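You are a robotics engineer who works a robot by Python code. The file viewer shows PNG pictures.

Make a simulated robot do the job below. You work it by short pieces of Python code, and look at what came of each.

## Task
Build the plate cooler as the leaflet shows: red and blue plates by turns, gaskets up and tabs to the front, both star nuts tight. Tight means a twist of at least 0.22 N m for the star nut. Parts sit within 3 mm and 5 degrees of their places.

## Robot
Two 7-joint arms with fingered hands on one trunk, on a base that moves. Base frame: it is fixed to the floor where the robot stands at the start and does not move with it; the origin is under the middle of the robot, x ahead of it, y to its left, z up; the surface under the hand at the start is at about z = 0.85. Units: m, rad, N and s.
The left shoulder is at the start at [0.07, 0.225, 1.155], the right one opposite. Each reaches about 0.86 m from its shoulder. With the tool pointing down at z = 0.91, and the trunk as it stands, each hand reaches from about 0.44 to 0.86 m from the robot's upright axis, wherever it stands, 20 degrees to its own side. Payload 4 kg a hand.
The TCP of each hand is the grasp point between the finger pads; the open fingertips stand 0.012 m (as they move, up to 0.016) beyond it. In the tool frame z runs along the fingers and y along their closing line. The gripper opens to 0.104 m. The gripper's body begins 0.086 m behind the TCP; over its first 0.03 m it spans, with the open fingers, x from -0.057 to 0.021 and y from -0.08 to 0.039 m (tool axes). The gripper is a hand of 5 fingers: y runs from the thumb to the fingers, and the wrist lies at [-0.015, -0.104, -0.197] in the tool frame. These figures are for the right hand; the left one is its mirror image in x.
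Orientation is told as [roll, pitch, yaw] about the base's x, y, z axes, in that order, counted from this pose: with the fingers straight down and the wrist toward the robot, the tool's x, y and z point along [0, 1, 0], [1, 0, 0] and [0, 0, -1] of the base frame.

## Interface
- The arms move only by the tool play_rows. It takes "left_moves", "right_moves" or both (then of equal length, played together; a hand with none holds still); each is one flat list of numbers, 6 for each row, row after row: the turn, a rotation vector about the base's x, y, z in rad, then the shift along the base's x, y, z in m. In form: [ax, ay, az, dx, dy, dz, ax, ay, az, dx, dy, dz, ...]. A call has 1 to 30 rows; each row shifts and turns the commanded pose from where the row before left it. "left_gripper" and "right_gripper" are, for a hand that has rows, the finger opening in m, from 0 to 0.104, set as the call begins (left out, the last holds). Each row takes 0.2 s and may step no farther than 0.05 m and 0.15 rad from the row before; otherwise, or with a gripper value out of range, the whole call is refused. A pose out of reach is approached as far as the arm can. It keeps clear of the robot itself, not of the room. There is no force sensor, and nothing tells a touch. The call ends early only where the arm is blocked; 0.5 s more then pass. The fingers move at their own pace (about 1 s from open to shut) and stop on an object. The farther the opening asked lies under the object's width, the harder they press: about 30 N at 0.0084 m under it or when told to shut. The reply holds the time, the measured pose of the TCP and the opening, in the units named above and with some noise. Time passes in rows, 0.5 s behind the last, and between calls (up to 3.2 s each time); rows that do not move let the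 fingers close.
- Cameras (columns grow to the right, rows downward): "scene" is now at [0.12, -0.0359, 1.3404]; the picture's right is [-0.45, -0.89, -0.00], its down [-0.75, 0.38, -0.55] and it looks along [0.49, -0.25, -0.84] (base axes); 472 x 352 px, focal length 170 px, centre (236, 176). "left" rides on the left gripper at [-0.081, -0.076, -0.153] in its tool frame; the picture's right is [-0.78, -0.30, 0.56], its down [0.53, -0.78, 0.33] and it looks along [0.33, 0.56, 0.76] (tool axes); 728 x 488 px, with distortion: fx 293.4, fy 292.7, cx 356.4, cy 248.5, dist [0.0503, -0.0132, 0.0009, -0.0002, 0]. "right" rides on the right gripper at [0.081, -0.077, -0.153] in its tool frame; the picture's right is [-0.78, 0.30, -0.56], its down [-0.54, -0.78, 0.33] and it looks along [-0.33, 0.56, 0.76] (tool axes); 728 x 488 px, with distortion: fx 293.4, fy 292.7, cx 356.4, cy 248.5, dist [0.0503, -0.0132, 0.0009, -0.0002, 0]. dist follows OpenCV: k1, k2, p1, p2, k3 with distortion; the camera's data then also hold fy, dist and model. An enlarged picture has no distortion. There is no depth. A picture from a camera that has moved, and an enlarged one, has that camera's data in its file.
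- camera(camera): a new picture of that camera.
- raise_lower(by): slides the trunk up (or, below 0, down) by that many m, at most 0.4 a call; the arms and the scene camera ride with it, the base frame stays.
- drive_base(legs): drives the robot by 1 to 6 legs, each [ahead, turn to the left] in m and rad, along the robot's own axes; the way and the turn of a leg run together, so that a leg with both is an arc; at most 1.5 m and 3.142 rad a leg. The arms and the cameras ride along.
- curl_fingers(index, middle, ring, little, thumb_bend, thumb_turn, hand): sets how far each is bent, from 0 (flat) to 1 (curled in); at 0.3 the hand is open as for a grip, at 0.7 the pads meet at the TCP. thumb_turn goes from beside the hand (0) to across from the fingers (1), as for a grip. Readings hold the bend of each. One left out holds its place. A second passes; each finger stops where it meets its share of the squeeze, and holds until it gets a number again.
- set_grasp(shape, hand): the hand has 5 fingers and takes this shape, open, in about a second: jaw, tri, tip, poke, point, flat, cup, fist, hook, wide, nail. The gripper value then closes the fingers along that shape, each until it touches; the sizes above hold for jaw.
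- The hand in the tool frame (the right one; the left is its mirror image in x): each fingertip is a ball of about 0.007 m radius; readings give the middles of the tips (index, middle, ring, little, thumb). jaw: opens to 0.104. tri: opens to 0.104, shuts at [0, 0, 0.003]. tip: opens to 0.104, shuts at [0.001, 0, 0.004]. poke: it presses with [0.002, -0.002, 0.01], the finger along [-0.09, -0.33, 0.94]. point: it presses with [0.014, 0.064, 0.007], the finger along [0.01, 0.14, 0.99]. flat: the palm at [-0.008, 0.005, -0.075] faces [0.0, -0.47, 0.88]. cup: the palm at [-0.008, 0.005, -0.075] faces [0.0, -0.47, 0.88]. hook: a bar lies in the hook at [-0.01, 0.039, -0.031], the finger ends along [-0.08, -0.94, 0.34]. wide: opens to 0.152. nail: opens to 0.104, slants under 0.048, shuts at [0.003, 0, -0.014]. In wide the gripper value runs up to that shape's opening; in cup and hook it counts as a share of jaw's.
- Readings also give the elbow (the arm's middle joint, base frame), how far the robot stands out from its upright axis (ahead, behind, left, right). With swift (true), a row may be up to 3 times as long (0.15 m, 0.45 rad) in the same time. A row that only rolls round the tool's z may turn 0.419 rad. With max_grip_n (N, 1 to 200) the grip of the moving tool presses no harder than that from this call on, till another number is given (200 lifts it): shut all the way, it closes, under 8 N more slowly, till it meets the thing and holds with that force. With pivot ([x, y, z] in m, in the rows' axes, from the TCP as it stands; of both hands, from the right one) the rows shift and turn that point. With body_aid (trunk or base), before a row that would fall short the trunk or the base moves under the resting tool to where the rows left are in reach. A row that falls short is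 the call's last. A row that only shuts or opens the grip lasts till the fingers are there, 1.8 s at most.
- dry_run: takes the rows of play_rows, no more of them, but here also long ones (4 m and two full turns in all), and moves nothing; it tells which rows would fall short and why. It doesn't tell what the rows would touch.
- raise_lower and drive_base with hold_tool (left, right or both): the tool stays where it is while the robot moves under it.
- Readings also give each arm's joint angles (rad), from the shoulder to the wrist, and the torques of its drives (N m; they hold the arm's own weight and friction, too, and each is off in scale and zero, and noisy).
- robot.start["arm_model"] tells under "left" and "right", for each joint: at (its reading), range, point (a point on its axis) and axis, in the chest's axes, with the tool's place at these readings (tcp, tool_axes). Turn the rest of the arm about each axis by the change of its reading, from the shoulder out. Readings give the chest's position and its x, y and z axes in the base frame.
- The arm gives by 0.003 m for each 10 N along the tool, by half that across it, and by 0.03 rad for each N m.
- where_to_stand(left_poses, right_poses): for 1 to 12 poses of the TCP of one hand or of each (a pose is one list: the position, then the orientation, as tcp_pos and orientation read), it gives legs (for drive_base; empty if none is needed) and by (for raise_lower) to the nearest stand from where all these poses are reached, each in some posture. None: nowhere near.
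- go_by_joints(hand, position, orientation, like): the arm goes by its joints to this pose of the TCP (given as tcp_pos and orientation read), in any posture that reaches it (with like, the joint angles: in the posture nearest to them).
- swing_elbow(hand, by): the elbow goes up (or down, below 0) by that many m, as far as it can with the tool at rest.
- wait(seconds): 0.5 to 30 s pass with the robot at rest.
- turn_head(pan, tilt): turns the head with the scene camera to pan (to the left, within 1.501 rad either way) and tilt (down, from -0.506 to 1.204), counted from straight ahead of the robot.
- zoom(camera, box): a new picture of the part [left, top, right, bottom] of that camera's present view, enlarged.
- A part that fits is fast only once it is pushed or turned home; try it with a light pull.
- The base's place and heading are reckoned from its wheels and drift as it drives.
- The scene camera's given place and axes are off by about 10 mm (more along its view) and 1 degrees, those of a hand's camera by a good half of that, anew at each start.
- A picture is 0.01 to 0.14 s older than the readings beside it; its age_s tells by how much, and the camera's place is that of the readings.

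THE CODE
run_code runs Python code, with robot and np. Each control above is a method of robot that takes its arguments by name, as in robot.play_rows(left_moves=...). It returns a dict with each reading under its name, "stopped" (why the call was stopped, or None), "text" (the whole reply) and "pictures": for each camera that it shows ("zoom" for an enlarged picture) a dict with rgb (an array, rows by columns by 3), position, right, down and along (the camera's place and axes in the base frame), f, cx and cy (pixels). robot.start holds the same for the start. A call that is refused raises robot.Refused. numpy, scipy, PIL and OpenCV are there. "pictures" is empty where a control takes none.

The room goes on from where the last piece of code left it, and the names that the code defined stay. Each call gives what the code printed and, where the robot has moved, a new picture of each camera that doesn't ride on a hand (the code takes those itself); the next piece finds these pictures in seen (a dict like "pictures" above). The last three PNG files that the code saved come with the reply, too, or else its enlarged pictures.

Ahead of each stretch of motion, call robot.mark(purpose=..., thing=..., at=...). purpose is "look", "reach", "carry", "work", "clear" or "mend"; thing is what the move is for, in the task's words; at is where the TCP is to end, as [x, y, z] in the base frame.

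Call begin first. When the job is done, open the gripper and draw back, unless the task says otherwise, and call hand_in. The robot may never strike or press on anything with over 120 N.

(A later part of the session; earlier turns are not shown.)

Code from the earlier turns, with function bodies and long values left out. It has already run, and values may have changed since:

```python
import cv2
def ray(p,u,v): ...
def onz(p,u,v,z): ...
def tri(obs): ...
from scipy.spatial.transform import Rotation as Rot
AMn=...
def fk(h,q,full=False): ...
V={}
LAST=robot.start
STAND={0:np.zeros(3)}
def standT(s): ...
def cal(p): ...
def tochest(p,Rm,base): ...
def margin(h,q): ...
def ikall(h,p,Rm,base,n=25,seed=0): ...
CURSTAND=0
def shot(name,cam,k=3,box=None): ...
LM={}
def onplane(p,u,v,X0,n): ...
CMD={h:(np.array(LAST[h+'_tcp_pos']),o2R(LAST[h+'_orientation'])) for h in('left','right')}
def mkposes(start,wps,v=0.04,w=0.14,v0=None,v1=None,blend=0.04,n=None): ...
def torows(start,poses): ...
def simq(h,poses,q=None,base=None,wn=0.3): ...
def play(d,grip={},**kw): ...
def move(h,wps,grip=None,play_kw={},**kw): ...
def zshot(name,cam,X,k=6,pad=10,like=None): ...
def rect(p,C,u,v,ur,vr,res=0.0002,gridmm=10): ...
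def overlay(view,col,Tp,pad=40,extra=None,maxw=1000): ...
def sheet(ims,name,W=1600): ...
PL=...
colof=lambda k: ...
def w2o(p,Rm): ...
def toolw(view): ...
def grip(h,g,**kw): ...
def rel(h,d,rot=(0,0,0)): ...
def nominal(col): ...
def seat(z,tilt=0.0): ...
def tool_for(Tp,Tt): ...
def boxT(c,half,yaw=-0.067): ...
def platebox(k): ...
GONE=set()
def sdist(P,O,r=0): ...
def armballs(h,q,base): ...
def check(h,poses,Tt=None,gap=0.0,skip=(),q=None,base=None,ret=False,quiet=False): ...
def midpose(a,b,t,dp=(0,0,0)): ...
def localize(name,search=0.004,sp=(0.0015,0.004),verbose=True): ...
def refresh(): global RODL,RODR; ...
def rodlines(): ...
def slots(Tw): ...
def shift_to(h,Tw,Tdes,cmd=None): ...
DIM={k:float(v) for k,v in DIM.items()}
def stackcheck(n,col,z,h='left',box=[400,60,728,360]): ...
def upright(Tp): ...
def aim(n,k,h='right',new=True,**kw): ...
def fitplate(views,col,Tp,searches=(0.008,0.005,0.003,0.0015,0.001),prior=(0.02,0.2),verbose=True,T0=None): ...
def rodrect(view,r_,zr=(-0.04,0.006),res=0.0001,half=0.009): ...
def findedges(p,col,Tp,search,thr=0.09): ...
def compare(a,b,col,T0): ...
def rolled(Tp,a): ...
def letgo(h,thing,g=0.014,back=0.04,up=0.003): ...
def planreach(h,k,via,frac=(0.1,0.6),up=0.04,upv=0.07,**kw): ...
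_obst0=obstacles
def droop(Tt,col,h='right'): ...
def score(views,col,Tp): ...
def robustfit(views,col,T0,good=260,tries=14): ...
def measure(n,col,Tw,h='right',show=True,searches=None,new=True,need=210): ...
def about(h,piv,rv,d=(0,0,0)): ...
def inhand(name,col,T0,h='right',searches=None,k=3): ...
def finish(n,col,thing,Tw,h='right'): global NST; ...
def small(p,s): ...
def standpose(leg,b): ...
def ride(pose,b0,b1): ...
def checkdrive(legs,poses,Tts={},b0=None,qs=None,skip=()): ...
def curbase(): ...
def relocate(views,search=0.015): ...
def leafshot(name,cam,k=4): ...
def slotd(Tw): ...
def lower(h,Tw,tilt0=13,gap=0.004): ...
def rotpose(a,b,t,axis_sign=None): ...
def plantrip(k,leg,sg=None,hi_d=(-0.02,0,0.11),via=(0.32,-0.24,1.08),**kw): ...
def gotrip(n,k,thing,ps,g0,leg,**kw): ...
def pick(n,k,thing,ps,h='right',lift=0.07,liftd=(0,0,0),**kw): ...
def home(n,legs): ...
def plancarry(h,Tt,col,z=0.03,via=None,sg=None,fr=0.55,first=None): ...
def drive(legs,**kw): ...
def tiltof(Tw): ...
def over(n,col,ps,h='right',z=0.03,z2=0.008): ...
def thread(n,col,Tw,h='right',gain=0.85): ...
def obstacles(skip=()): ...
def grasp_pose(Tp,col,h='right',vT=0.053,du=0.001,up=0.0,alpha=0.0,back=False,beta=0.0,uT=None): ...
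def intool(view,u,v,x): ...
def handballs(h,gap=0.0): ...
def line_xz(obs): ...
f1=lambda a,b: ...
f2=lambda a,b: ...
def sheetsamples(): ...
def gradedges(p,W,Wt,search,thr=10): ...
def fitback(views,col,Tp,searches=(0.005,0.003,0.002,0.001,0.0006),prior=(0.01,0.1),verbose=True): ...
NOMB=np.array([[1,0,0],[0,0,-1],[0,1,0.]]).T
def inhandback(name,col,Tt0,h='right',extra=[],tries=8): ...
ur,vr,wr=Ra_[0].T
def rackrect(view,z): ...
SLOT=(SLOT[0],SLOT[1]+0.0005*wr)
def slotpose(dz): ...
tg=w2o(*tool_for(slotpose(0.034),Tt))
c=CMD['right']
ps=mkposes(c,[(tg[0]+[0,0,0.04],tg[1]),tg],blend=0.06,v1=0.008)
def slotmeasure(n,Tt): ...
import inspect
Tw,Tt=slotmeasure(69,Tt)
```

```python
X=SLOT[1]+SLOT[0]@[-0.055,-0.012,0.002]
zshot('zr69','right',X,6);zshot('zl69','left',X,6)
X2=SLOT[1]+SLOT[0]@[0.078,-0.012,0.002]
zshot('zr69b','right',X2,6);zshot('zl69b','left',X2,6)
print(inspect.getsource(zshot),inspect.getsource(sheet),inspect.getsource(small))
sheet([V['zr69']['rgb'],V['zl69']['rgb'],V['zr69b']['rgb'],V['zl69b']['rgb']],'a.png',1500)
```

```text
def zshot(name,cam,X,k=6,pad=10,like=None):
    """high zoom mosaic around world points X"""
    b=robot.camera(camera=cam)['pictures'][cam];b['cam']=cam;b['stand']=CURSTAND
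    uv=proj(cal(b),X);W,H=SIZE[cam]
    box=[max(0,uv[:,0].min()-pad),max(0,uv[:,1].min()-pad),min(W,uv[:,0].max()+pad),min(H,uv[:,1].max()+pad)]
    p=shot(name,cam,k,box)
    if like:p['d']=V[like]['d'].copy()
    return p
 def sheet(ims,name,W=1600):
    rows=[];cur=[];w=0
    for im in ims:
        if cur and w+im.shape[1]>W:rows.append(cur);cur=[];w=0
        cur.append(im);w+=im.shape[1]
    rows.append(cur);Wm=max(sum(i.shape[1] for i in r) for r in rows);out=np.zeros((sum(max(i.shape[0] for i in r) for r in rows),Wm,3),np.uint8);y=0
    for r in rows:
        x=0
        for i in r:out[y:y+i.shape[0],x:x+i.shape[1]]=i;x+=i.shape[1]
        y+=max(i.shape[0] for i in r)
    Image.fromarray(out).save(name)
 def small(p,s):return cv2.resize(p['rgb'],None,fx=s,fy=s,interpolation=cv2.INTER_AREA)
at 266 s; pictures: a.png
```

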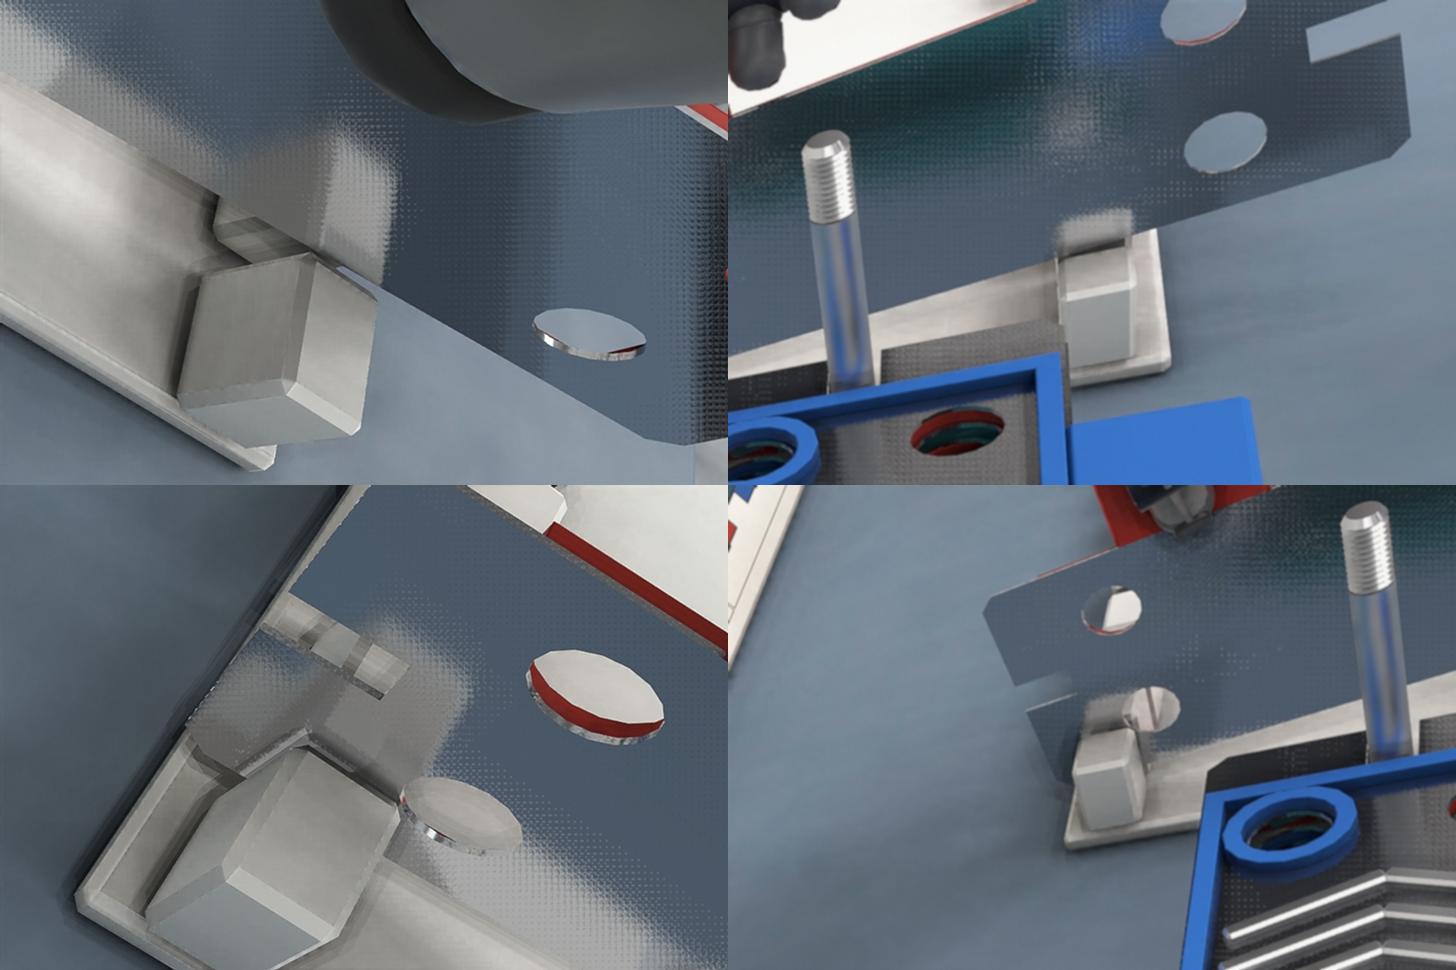

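```python
for n_ in('zr69','zr69b'):V[n_]['d']=V['r69']['d'].copy()
for n_ in('zl69','zl69b'):V[n_]['d']=V['l69']['d'].copy()
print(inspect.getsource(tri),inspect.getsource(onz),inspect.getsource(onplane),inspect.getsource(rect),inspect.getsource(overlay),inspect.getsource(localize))
def crop(v,c,hw,s):
    im=V[v]['rgb'];x0,y0=int(c[0]-hw[0]),int(c[1]-hw[1]);x0=max(x0,0);y0=max(y0,0)
    o=cv2.resize(im[y0:y0+2*hw[1],x0:x0+2*hw[0]],None,fx=s,fy=s,interpolation=cv2.INTER_CUBIC);print(v,'origin',x0,y0,'scale',s);return o
sheet([crop('zr69',(290,300),(130,160),3),crop('zl69',(380,290),(90,110),4)],'a.png',1700)
print(V['zr69']['rgb'].shape,V['zl69']['rgb'].shape)
```

```text
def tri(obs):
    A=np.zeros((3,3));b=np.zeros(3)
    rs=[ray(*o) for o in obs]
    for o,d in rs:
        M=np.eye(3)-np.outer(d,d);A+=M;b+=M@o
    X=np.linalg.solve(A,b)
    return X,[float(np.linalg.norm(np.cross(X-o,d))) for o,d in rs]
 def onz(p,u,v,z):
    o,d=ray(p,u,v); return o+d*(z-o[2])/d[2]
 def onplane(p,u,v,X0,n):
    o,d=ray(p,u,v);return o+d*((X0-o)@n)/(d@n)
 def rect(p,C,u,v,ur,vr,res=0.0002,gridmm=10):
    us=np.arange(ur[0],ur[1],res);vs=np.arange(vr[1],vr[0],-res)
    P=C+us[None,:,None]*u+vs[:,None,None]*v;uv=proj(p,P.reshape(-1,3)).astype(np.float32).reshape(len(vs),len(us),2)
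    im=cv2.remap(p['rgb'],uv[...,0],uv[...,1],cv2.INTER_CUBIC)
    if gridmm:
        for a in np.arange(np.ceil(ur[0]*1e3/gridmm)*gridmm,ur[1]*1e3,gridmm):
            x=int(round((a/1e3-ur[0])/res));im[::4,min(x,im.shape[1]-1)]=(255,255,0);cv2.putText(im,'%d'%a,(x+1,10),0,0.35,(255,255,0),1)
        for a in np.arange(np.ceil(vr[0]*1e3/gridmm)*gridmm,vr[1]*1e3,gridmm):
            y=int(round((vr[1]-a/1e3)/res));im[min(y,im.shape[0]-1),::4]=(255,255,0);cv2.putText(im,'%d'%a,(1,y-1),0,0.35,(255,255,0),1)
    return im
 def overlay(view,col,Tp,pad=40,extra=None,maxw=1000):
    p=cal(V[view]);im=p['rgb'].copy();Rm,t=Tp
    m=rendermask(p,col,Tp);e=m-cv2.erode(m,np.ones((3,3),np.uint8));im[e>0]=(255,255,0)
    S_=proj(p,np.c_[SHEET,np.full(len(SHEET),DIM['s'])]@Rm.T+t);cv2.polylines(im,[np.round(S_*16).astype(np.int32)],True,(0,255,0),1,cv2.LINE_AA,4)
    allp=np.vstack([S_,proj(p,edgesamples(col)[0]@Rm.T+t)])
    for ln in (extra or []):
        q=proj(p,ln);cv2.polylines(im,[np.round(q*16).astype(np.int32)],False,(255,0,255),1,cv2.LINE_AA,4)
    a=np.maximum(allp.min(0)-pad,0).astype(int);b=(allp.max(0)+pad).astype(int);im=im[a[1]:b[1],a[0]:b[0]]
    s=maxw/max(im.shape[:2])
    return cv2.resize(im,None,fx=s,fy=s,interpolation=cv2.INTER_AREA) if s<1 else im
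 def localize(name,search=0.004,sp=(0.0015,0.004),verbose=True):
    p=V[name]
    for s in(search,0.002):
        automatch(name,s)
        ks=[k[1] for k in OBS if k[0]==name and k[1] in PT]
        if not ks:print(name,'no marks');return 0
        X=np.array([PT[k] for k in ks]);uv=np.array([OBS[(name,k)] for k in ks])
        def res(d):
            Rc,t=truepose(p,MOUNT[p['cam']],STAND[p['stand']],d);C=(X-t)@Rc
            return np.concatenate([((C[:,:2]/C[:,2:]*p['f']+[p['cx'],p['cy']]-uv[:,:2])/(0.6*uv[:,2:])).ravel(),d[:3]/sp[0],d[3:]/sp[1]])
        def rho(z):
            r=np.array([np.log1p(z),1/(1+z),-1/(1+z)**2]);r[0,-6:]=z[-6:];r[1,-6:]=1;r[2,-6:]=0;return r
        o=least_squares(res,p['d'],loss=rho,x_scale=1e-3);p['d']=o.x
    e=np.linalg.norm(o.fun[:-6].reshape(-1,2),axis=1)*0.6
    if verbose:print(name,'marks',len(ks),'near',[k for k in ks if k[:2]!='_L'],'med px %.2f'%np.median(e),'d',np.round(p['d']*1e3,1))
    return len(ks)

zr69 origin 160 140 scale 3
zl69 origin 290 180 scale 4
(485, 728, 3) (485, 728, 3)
at 266 s; pictures: a.png
```

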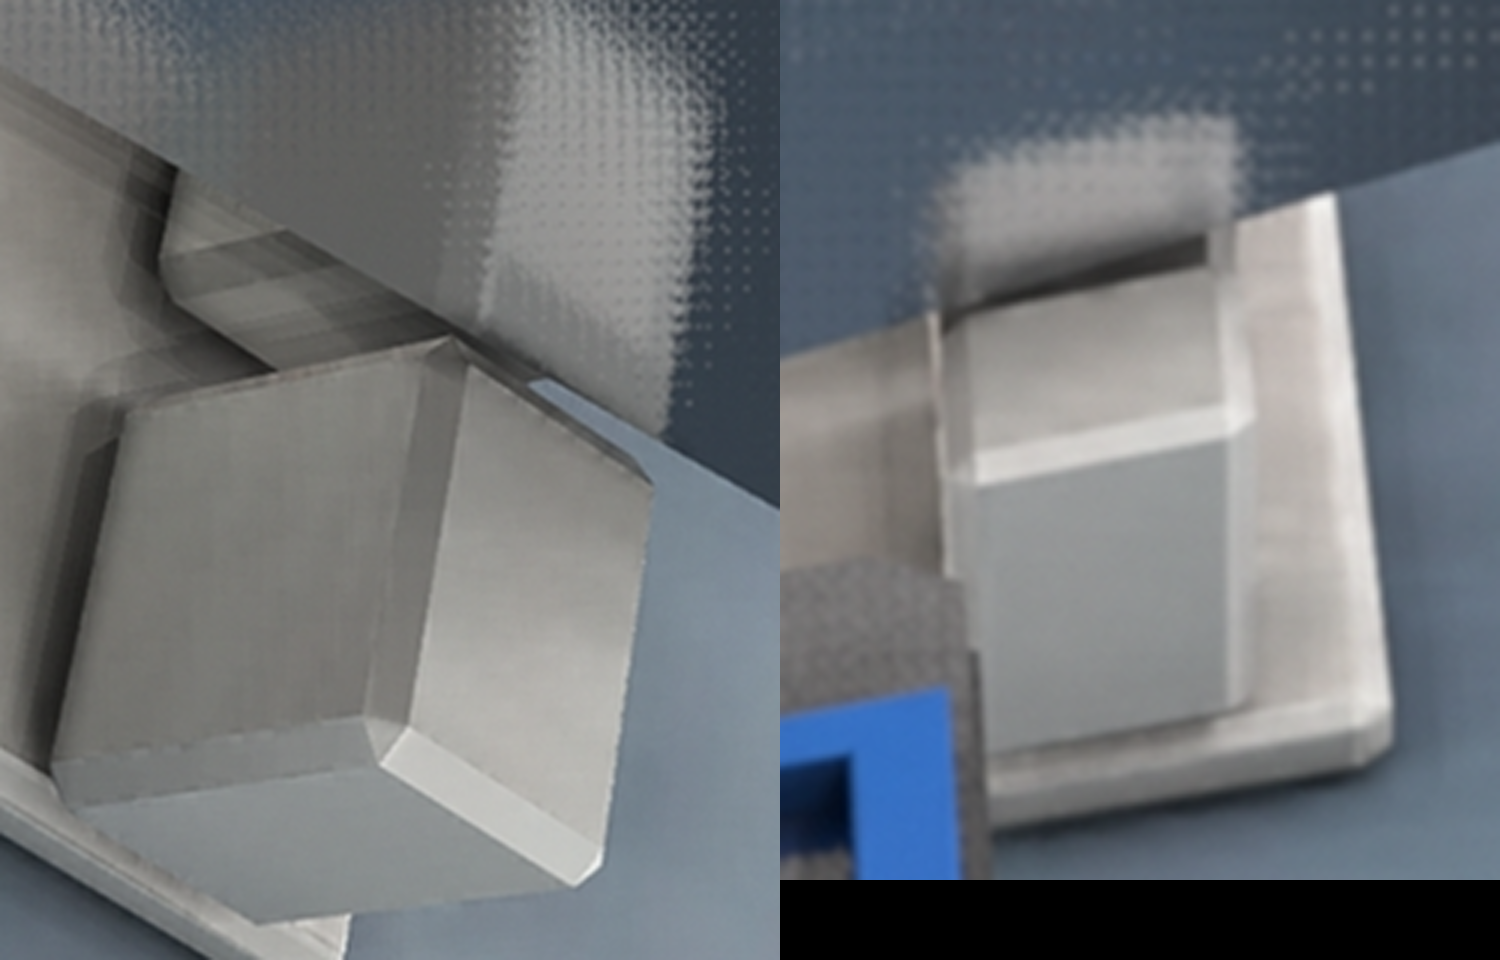

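```python
R_=[(470,362),(652,485),(602,862),(412,727)];L_=[(972,312),(1213,265),(1226,402),(974,452)]
for a,b in zip(R_,L_):
    X,e=tri([(cal(V['zr69']),160+(a[0]+.5)/3-.5,140+(a[1]+.5)/3-.5),(cal(V['zl69']),290+(b[0]-780+.5)/4-.5,180+(b[1]+.5)/4-.5)])
    print(np.round(SLOT[0].T@(X-SLOT[1])*1e3,2),np.round(np.array(e)*1e3,2))
# plate edge: two image lines -> 3D line
def planeof(v,a,b):
    o,d1=ray(cal(V[v]),*a);o,d2=ray(cal(V[v]),*b);n=np.cross(d1,d2);return o,n/np.linalg.norm(n)
f=lambda a:(160+(a[0]+.5)/3-.5,140+(a[1]+.5)/3-.5);g=lambda b:(290+(b[0]-780+.5)/4-.5,180+(b[1]+.5)/4-.5)
o1,n1=planeof('zr69',f((0,68)),f((779,510)));o2,n2=planeof('zl69',g((780,357)),g((1499,141)))
for uu in(-0.066,-0.06,-0.055,-0.05):
    A=np.array([n1,n2,SLOT[0][:,0]]);b=np.array([n1@o1,n2@o2,SLOT[0][:,0]@SLOT[1]+uu]);print(uu,np.round(SLOT[0].T@(np.linalg.solve(A,b)-SLOT[1])*1e3,2))
print(np.degrees(np.arccos(abs(n1@n2))),DIM)
# second tooth's base corner
for a in[(160,258),(175,298),(277,370),(50,772),(82,812),(125,412)]:
    print(a,np.round(SLOT[0].T@(onplane(cal(V['zr69']),*f(a),SLOT[1]+SLOT[0]@[0,-0.036,0],SLOT[0][:,1])-SLOT[1])*1e3,2))
```

```text
[-47.   -12.71  -1.08] [0.22 0.22]
[-59.71 -12.76  -1.2 ] [0.34 0.34]
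[-59.61 -12.3  -17.94] [0.26 0.26]
[-46.74 -12.42 -17.45] [0.43 0.43]
-0.066 [-66.   -10.48   0.38]
-0.06 [-60.   -11.24   0.37]
-0.055 [-55.   -11.87   0.36]
-0.05 [-50.   -12.5    0.35]
30.81920990774874 {'gu': 0.08796422384648546, 'gv': 0.034852744181795736, 'gw': 0.00418599450251928, 'h': 0.004041315560814944, 's': 0.001, 'tu0': 0.02489023486861321, 'tu1': 0.06498109404177017, 'tv1': 0.06154427901284486, 'tw0': 0.0008868139878438482, 'tw1': 0.0032474585076793672, 'ro': 0.01229069509207489, 'ri': 0.008769477989270842}
(160, 258) [-46.4  -36.     7.29]
(175, 298) [-47.9  -36.     5.95]
(277, 370) [-55.41 -36.     5.74]
(50, 772) [-46.46 -36.   -17.1 ]
(82, 812) [-48.87 -36.   -17.91]
(125, 412) [-46.29 -36.    -0.43]
at 266 s; pictures: none, as the robot has not moved
```

```python
piv=SLOT[1]+SLOT[0]@[0.078,-0.02,0.002]
c0=CMD['right']
a=about('right',piv,[0,0,0.012])
wax=standT(STAND[CURSTAND])[0].T@SLOT[0][:,2]
b=(a[0],Rot.from_rotvec(wax*0.045).as_matrix()@a[1])
print(Rot.from_rotvec(SLOT[0][:,2]*0.045).apply(Tw[0][:,0]))
play({'right':[a,midpose(a,b,0.5),b]})
Tw,Tt=slotmeasure(70,Tt)
```

```text
[ 0.9934 -0.0711 -0.0897]
right rows 3 p [ 0.436  -0.2982  0.9524] err [ 0.5 -0.1  0. ] [0.003 0.003 0.   ] gap 0.0003 q [1.672, 0.077, -2.053, 1.04, -1.92, 1.772, -0.949]
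["right joints allow a turn about the tool's z of: [0.524, -1.92]"]
r70 marks 6 near ['rk1', 'rk2'] med px 0.31 d [-0.1  0.   0.9 -1.1  3.5 -5.7]
l70 marks 24 near [] med px 0.14 d [-1.4  0.8  0.3 -0.1 -0.5 -0. ]
back fit n [66, 72, 214, 236] inl 396 c [ 0.3797 -0.3069  0.9098] u [ 0.9876 -0.0679 -0.1416] v [ 0.1407 -0.0188  0.9899]
  bottom edge at u -0.055 along -10.8 up 26.2 across -0.07
  bottom edge at u 0.078 along -12.1 up 7.3 across 0.62
rot [13.91 -5.99  4.09]
at 267 s; pictures: scene, a.png
```

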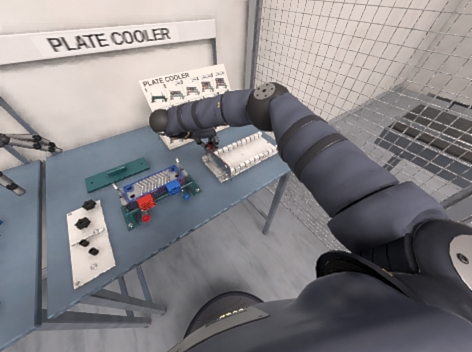

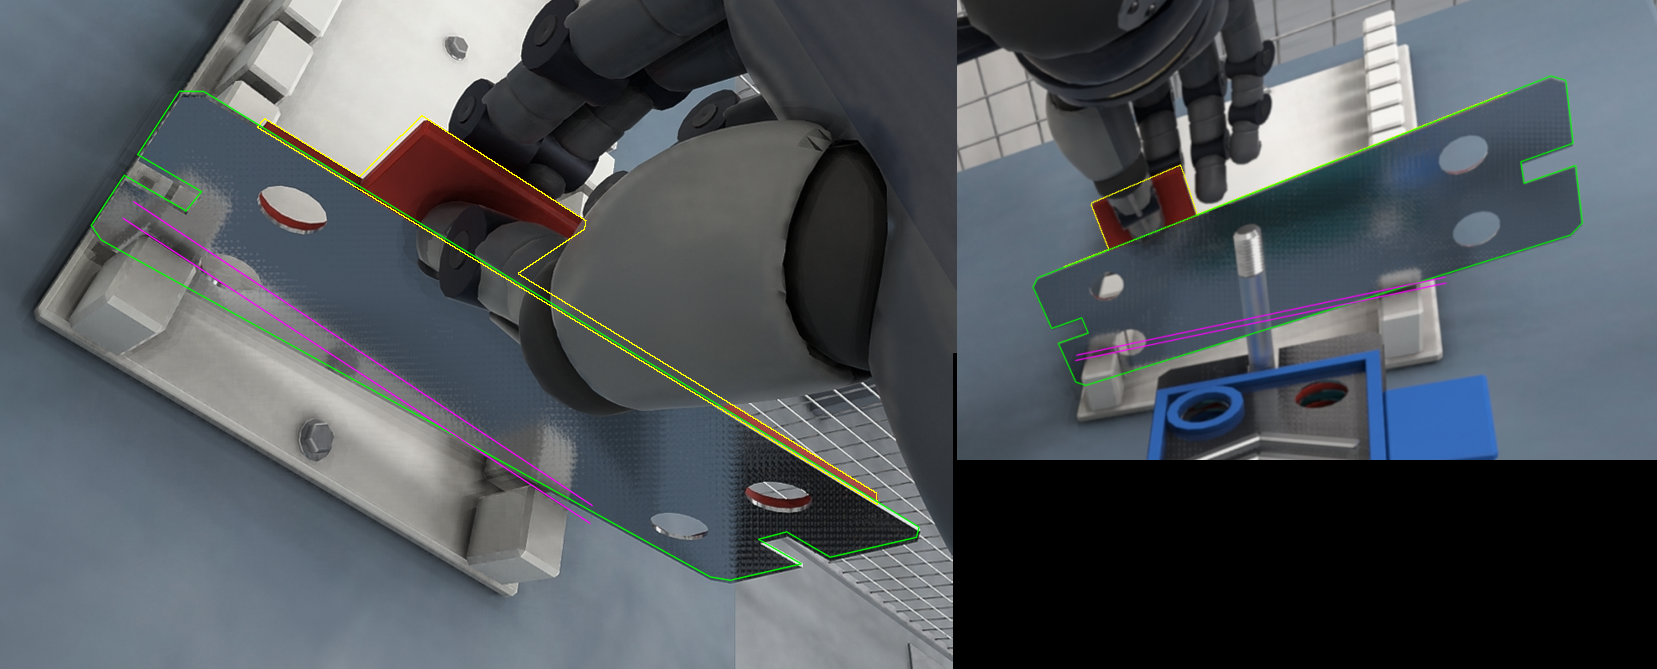

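```python
X=SLOT[1]+SLOT[0]@[-0.055,-0.012,0.002]
zshot('zr70','right',X,6,like='r70');zshot('zl70','left',X,6,like='l70')
sheet([crop('zr70',(290,300),(130,160),3),crop('zl70',(380,290),(90,110),4)],'a.png',1700)
```

```text
zr70 origin 160 140 scale 3
zl70 origin 290 180 scale 4
at 267 s; pictures: a.png
```

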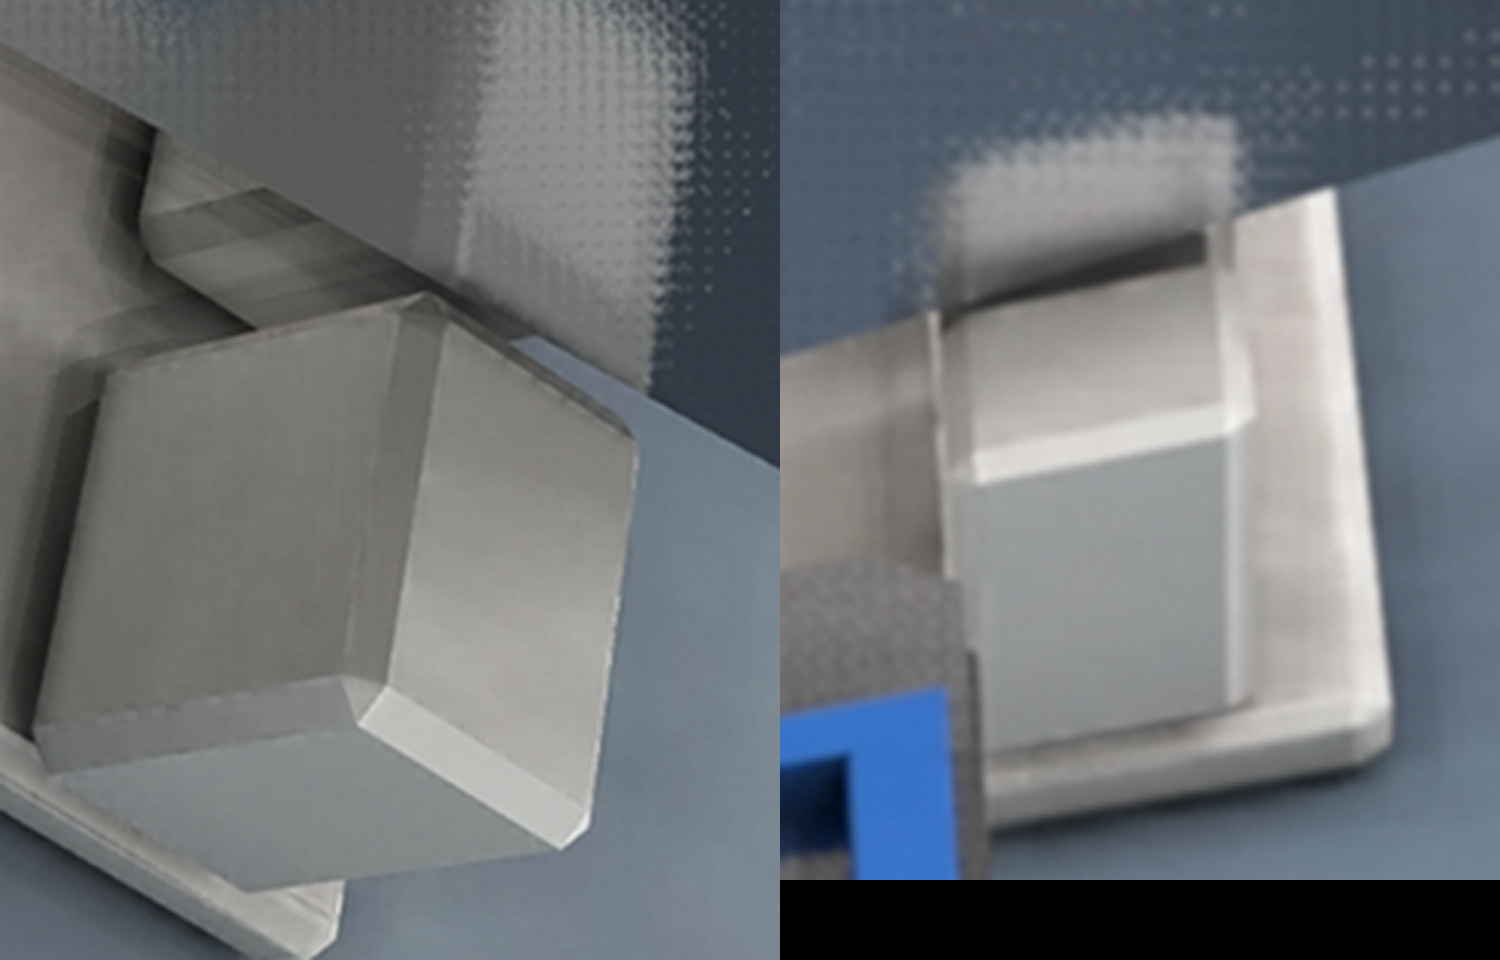

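```python
a=about('right',piv,[0,0,0.025],SLOT[0][:,2]*0.0005)
b=(a[0],Rot.from_rotvec(wax*0.03).as_matrix()@a[1])
play({'right':[a,midpose(a,b,0.5),b]})
Tw,Tt=slotmeasure(71,Tt)
```

```text
right rows 3 p [ 0.4366 -0.2998  0.9528] err [ 1.1 -0.3  0.4] [-0.003  0.     0.001] gap 0.0003 q [1.681, 0.099, -2.058, 1.096, -1.943, 1.749, -0.915]
["right joints allow a turn about the tool's z of: [0.698, -1.92]"]
r71 marks 8 near ['rk1', 'rk2'] med px 0.26 d [ 0.8 -0.9 -0.2 -2.  -1.2 -4. ]
l71 marks 24 near [] med px 0.14 d [-1.3  0.9  0.2  0.  -0.5 -0.1]
back fit n [26, 8, 126, 85] inl 84 c [ 0.377  -0.3118  0.9013] u [ 0.9919 -0.0718 -0.1048] v [ 0.0993 -0.0764  0.9921]
  bottom edge at u -0.055 along -12.2 up 15.5 across 2.68
  bottom edge at u 0.078 along -12.9 up 1.6 across 3.85
rot [17.45 -5.92  5.83]
at 268 s; pictures: scene, a.png
```

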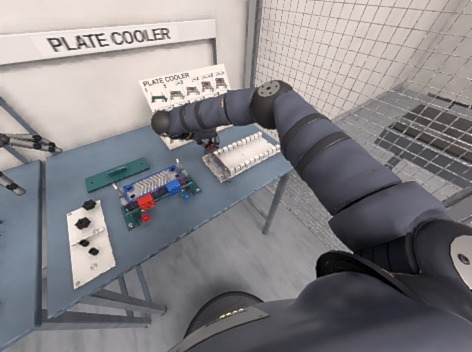

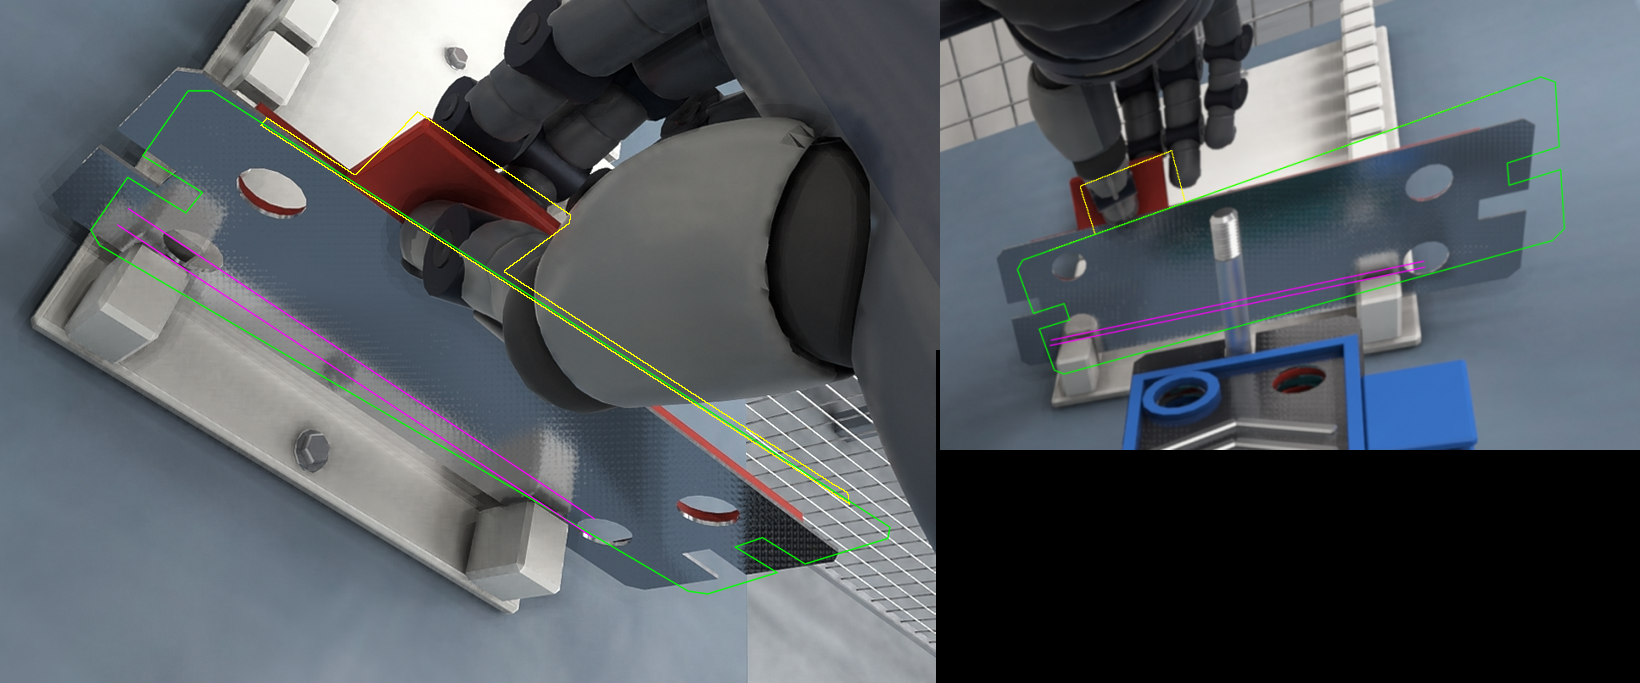

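```python
def slotfit(n,T0):
    a='r%s'%n
    T_,s=fitback([a,'l%s'%n],'red',T0,searches=(0.006,0.004,0.002,0.001,0.0006),prior=(0.004,0.1))
    for uu in(-0.055,0.078):
        d=SLOT[0].T@(T_[1]+T_[0]@[uu,-0.035,0.002]-(SLOT[1]+SLOT[0]@[uu,-0.035,0.002]));print('  bottom edge at u',uu,'along %.1f up %.1f across %.2f'%tuple(d*1e3))
    sheet([overlay(a,'red',T_,90,maxw=1100),overlay('l%s'%n,'red',T_,90,maxw=700)],'a.png',1900);return T_
Tw=slotfit(71,slotpose(0.011))
```

```text
back fit n [66, 63, 206, 237] inl 356 c [ 0.3873 -0.3078  0.9018] u [ 0.9977 -0.0648  0.0189] v [-0.02   -0.0155  0.9997]
  bottom edge at u -0.055 along 1.9 up 9.0 across 0.28
  bottom edge at u 0.078 along 1.9 up 11.5 across 0.47
at 268 s; pictures: a.png
```

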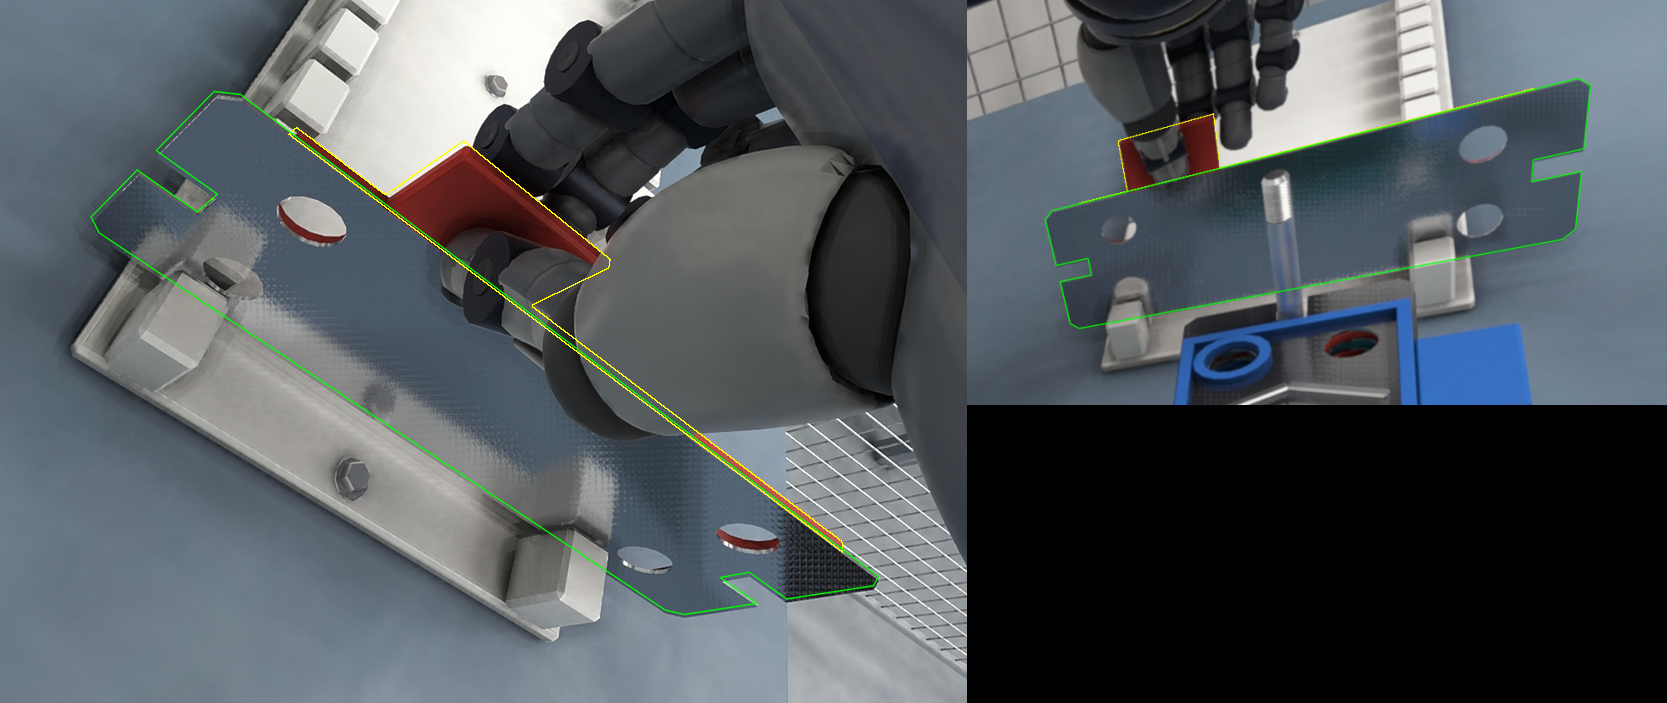

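```python
a=about('right',piv,[0,0,-0.012],[0,0,-0.0108])
move('right',[a],v=0.005,v0=0.004,v1=0.003)
shot('r72','right',3,[0,60,520,488]);localize('r72');shot('l72','left',4,[380,0,728,200]);localize('l72')
Tw=slotfit(72,slotpose(0.0))
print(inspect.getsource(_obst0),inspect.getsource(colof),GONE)
```

```text
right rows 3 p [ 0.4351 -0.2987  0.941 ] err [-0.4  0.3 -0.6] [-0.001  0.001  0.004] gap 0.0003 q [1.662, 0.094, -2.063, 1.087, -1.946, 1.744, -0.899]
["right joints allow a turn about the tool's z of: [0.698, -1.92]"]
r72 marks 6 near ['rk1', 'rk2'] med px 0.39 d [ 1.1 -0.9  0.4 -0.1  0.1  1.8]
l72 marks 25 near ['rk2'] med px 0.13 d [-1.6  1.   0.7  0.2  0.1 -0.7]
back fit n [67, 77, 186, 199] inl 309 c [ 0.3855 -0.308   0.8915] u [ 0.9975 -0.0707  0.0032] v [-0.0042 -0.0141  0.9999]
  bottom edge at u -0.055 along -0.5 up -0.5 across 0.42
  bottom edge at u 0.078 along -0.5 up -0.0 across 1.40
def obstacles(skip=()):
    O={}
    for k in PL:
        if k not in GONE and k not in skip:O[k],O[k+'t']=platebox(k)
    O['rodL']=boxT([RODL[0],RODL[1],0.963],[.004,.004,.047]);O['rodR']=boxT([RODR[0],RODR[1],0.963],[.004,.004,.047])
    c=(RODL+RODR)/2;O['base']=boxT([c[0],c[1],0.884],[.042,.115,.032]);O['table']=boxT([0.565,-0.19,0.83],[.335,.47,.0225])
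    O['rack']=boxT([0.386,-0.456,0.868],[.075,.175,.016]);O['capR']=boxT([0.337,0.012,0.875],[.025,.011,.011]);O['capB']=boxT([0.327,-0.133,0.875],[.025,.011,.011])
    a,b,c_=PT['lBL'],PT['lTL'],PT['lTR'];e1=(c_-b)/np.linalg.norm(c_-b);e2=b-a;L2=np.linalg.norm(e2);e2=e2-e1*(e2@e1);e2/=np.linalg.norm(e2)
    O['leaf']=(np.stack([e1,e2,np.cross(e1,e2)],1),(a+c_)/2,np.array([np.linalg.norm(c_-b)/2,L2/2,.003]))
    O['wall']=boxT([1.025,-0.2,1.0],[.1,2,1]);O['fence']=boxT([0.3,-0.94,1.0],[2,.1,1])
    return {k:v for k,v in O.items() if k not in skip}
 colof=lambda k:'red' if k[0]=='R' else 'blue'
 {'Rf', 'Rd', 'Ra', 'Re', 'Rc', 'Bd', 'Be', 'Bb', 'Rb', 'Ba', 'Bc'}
at 269 s; pictures: scene, a.png
```

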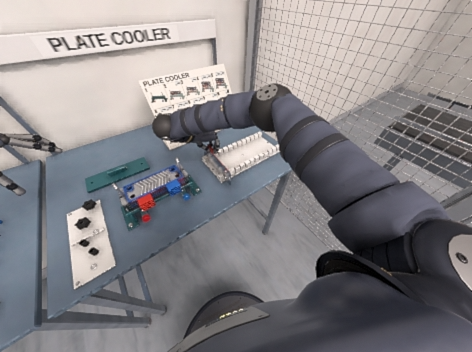

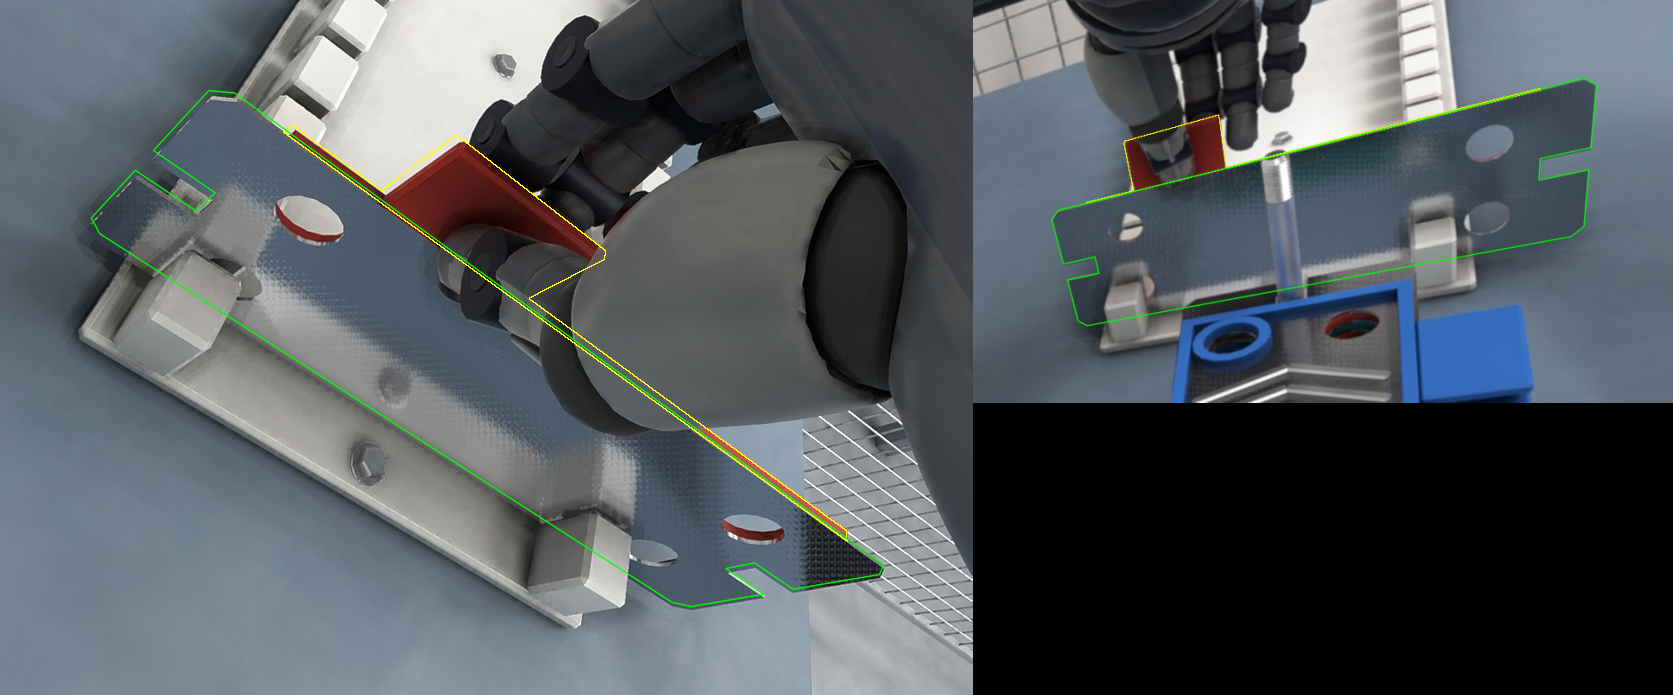

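```python
PL['Ra']=(SLOT[0],SLOT[1]+SLOT[0]@[-0.0005,0,0.001]);GONE.discard('Ra')
c=CMD['right']
KW=dict(beta=0.1)
g=w2o(*grasp_pose(PL['Ra'],'red',up=0.04,**KW))
rv=Rot.from_matrix(g[1]@c[1].T).as_rotvec();print(rv,np.linalg.norm(rv))
for sgn in(1,-1):
    ax=np.array([0,0,1.])*sgn
    m=rotpose(c,g,0.5,ax);print(sgn,'thumb dir',-m[:,1],'z',m[:,2])
ax=np.array([0,0,1.]) if (-rotpose(c,g,0.5,np.array([0,0,1.]))[:,1])[0]>0 else np.array([0,0,-1.])
up=(c[0]+[0,0,0.035],c[1])
wps=[up,(c[0]+[-0.005,0,0.06],rotpose(c,g,0.25,ax)),(c[0]+[-0.01,0,0.065],rotpose(c,g,0.5,ax)),(g[0]+[-0.005,0,0.02],rotpose(c,g,0.8,ax)),g]
ps=mkposes(c,wps,blend=0.02,v=0.03,w=0.14,v0=0.01)
w_,qs=check('right',ps,None,gap=0.034,ret=True)
for q_,e in qs[::2]:print(np.round(q_,2),round(e,4))
print(robot.dry_run(right_moves=torows(c,ps[:30]).ravel().tolist())['text'])
```

```text
[0.008  0.2017 3.0454] 3.0520575238029988
1 thumb dir [-0.9867 -0.012  -0.1624] z [ 0.1628 -0.0647 -0.9845]
-1 thumb dir [ 0.9858 -0.0098 -0.1677] z [-0.168  -0.0656 -0.9836]
rows 26 near: [('hand', 'Rat', 12, 0), ('hand', 'Ra', 21, 0), ('hand', 'rodR', 46, 0)]
  ik err max 0.0785 margin 0.00 q end [ 1.51  0.1  -0.99  0.05 -1.43  1.75  1.35]
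[ 1.7   0.1  -2.07  1.1  -1.92  1.75 -0.91] 0.0
[ 1.72  0.03 -2.08  0.94 -1.81  1.85 -0.87] 0.0
[ 1.66 -0.09 -2.08  0.61 -1.73  1.97 -0.83] 0.0
[ 1.66 -0.23 -2.49  0.31 -1.26  2.   -0.79] 0.012
[ 1.66 -0.19 -2.49  0.31 -1.11  2.   -0.56] 0.0433
[ 1.66 -0.14 -2.49  0.31 -0.94  2.   -0.3 ] 0.067
[ 1.67 -0.09 -2.49  0.31 -0.74  2.   -0.02] 0.0779
[ 1.68 -0.04 -2.49  0.31 -0.54  2.    0.26] 0.0761
[ 1.69  0.01 -2.49  0.31 -0.36  2.    0.52] 0.0647
[ 1.64  0.11 -2.    0.31 -0.66  2.    0.83] 0.0523
[ 1.49  0.15 -1.06  0.31 -1.43  2.    1.12] 0.0366
[ 1.45  0.17 -0.9   0.31 -1.51  1.88  1.32] 0.0158
[ 1.52  0.09 -0.98  0.05 -1.45  1.79  1.31] 0.0043
right hand would fall short: row 7, 8, 9, 10, 11, 12, 13, 14, 15, 16, 17, 18, 19, 20, 21, 22, 23, 24, 25 (row 7: joint 6 at its end (1 is at the shoulder); short by 0.004 m and 0.122 rad; another posture of the arm reaches the last pose; with body_aid the robot looks for a place from which the rows are in reach)
right fingertips at the last pose, as now bent (base frame): [[0.432, -0.292, 0.981], [0.451, -0.294, 0.981], [0.466, -0.3, 0.985], [0.481, -0.3, 0.997], [0.438, -0.305, 0.982]]
at 269 s; pictures: scene
```

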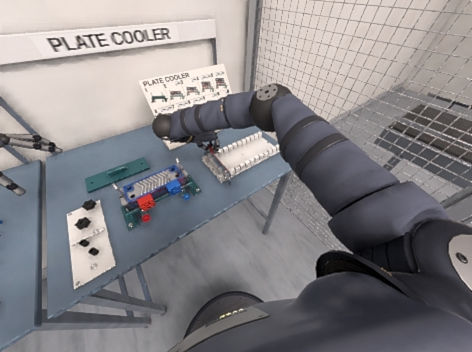

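```python
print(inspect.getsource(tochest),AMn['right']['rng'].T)
res=[]
dirb=np.array([np.cos(-0.255),np.sin(-0.255),0])
for back in(0.02,0.04,0.06,0.08):
  for tilt in(0.1,0.2,0.3,0.4,0.5):
    for zz in (0.05,0.07):
        def wp(t,s):
            Rm=rotpose(c,g,t,ax);return (c[0]-dirb*back*s+[0,0,0.035+(zz-0.035)*s+0.005],Rm@Rot.from_rotvec([-tilt*s,0,0]).as_matrix())
        wps=[up,wp(0.25,0.8),wp(0.5,1),wp(0.75,0.8),(g[0]+[0,0,0.005],g[1]),g]
        ps=mkposes(c,wps,blend=0.02,v=0.03,w=0.14,v0=0.01)
        qs=simq('right',ps)
        res.append((min(margin('right',q_) for q_,_ in qs)-10*max(e for _,e in qs),min(q_[3] for q_,_ in qs),back,tilt,zz,len(ps)))
res.sort(reverse=True)
for r_ in res[:10]:print(np.round(r_,3))
```

```text
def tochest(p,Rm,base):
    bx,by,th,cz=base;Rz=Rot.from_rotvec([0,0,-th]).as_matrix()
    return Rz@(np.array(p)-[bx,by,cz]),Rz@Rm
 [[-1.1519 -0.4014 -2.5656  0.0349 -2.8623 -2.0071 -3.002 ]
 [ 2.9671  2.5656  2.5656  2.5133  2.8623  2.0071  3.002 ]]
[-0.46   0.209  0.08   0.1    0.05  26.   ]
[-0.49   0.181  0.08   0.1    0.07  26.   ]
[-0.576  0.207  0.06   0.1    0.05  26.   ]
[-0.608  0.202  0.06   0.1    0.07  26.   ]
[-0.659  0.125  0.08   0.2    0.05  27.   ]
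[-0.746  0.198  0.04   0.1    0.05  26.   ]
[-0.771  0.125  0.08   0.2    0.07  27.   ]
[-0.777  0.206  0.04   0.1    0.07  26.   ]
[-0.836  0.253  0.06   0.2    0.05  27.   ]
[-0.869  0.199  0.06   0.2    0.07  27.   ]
at 269 s; pictures: none, as the robot has not moved
```

```python
q0=simq('right',[up])[-1][0]
print(np.round(q0,2))
sol=ikall('right',g[0]+[0,0,0.01],g[1],curbase(),n=60)
for q1 in sol:print(np.round(q1,2),round(margin('right',q1),2))
def fkb(h,q,base=None):
    bx,by,th,cz=base or curbase();p,Rm=fk(h,q);Rz=Rot.from_rotvec([0,0,th]).as_matrix();return Rz@p+[bx,by,cz],Rz@Rm
for q1 in sol:
    if q1[2]<0 and q1[5]>0:
        print('--',np.round(q1,2))
        for t in np.linspace(0,1,7):
            p,Rm=fkb('right',q0*(1-t)+q1*t);print(np.round(p,3),'z',np.round(Rm[:,2],2),'thumb',np.round(-Rm[:,1],2))
```

```text
[ 1.73  0.11 -2.06  1.11 -1.9   1.77 -0.92]
[ 1.54  0.34 -1.53  0.53 -0.86  1.57  1.54] 0.43
[ 1.41  0.3  -1.03  0.53  1.82 -1.69 -1.54] 0.32
[ 1.66 -0.15  2.01  0.53  1.8   1.82  1.06] 0.19
[ 1.6  -0.17  1.77  0.53 -1.1  -1.88 -2.06] 0.12
-- [ 1.54  0.34 -1.53  0.53 -0.86  1.57  1.54]
[ 0.435 -0.299  0.977] z [ 0.01 -0.23 -0.97] thumb [-0.05  0.97 -0.23]
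[ 0.442 -0.296  0.966] z [ 0.2  -0.04 -0.98] thumb [0.41 0.91 0.04]
[ 0.447 -0.297  0.961] z [ 0.36  0.   -0.93] thumb [0.76 0.57 0.3 ]
[ 0.447 -0.3    0.961] z [ 0.43 -0.05 -0.9 ] thumb [0.9  0.05 0.43]
[ 0.443 -0.302  0.964] z [ 0.37 -0.12 -0.92] thumb [ 0.78 -0.5   0.37]
[ 0.439 -0.301  0.974] z [ 0.2  -0.08 -0.98] thumb [ 0.43 -0.89  0.16]
[ 0.438 -0.299  0.995] z [ 0.   0.1 -1. ] thumb [-0.04 -0.99 -0.1 ]
at 269 s; pictures: none, as the robot has not moved
```

```python
q1=[q_ for q_ in sol if q_[2]<0 and q_[5]>0][0]
def jw(t,z):
    p,Rm=fkb('right',q0*(1-t)+q1*t);return np.array([0.436,-0.30,z]),Rm
wps=[up,jw(0.17,0.992),jw(0.33,0.995),jw(0.5,0.995),jw(0.67,0.995),jw(0.83,0.993),g]
ps=mkposes(c,wps,blend=0.02,v=0.03,w=0.14,v0=0.01)
w_,qs=check('right',ps,None,gap=0.034,ret=True)
print(robot.dry_run(right_moves=torows(c,ps[:30]).ravel().tolist())['text'])
for q_,e in qs[::3]:print(np.round(q_,2),round(e,4))
```

```text
rows 28 near: [('hand', 'Rat', 12, 0), ('hand', 'Ra', 21, 0), ('hand', 'rodR', 46, 0)]
  ik err max 0.0000 margin 0.24 q end [ 1.52  0.33 -1.53  0.53 -0.87  1.56  1.53]
every row is in reach
right fingertips at the last pose, as now bent (base frame): [[0.432, -0.292, 0.981], [0.451, -0.294, 0.981], [0.466, -0.3, 0.984], [0.481, -0.3, 0.997], [0.438, -0.305, 0.982]]
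[ 1.7   0.1  -2.07  1.1  -1.92  1.75 -0.91] 0.0
[ 1.75  0.13 -2.03  1.07 -1.77  1.77 -0.69] 0.0
[ 1.76  0.18 -1.98  1.04 -1.62  1.75 -0.39] 0.0
[ 1.76  0.22 -1.92  1.   -1.48  1.73 -0.07] 0.0
[ 1.73  0.24 -1.87  0.92 -1.35  1.71  0.22] 0.0
[ 1.7   0.26 -1.81  0.84 -1.23  1.69  0.52] 0.0
[ 1.66  0.29 -1.74  0.77 -1.12  1.66  0.81] 0.0
[ 1.62  0.3  -1.66  0.67 -1.02  1.63  1.09] 0.0
[ 1.56  0.3  -1.59  0.54 -0.92  1.61  1.35] 0.0
[ 1.52  0.33 -1.53  0.53 -0.87  1.56  1.53] 0.0
at 269 s; pictures: scene
```

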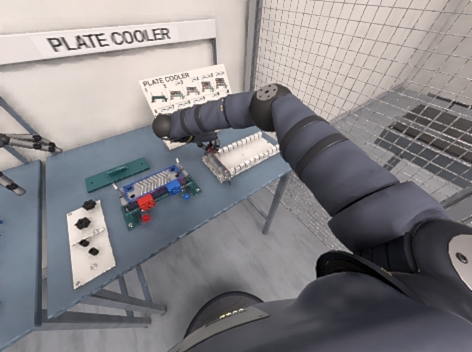

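```python
robot.mark(purpose='reach',thing='red plate 6 (new grip, thumb on the gasket side)',at=(g[0]-[0,0,0.04]).tolist())
grip('right',0.02)
play({'right':ps},{'right':0.034})
g2=aim(73,'Ra','right',**KW);print(g2[0]-CMD['right'][0])
```

```text
right rows 1 p [ 0.4354 -0.2986  0.9412] err [-0.1  0.4 -0.4] [-0.001  0.001  0.004] gap 0.0183 q [1.662, 0.093, -2.063, 1.084, -1.946, 1.744, -0.901]
["right joints allow a turn about the tool's z of: [0.698, -1.92]"]
tips [[0.0066, 0.0162, 0.004], [-0.0123, 0.0169, 0.005], [-0.0279, 0.017, 0.0004], [-0.0427, 0.0197, -0.0118], [0.0002, -0.0173, 0.003]] bend [0.62, 0.63, 0.62, 0.62, 0.63, 1.0]
right rows 28 p [ 0.4387 -0.2981  0.9835] err [ 0.4  0.9 -1.2] [-0.001  0.     0.004] gap 0.0315 q [1.47, 0.319, -1.323, 0.517, -1.061, 1.613, 1.557]
["right joints allow a turn about the tool's z of: [1.047, 0.0]"]
fit red n [191] med mm 0.05 inl 185 c [ 0.3844 -0.3041  0.8916] u [ 0.9982 -0.0607 -0.0002] v [0.0003 0.0007 1.    ]
map diff [-1.1906  3.6291 -0.1286] to go (tool) [ 1.0021 -2.7074 39.6401] rot [ 0.0236 -0.0097 -0.1129] tool-cmd [-0.245   2.4463 -0.4158]
[-0.001   0.0013 -0.0397]
at 276 s; pictures: scene, a.png
```

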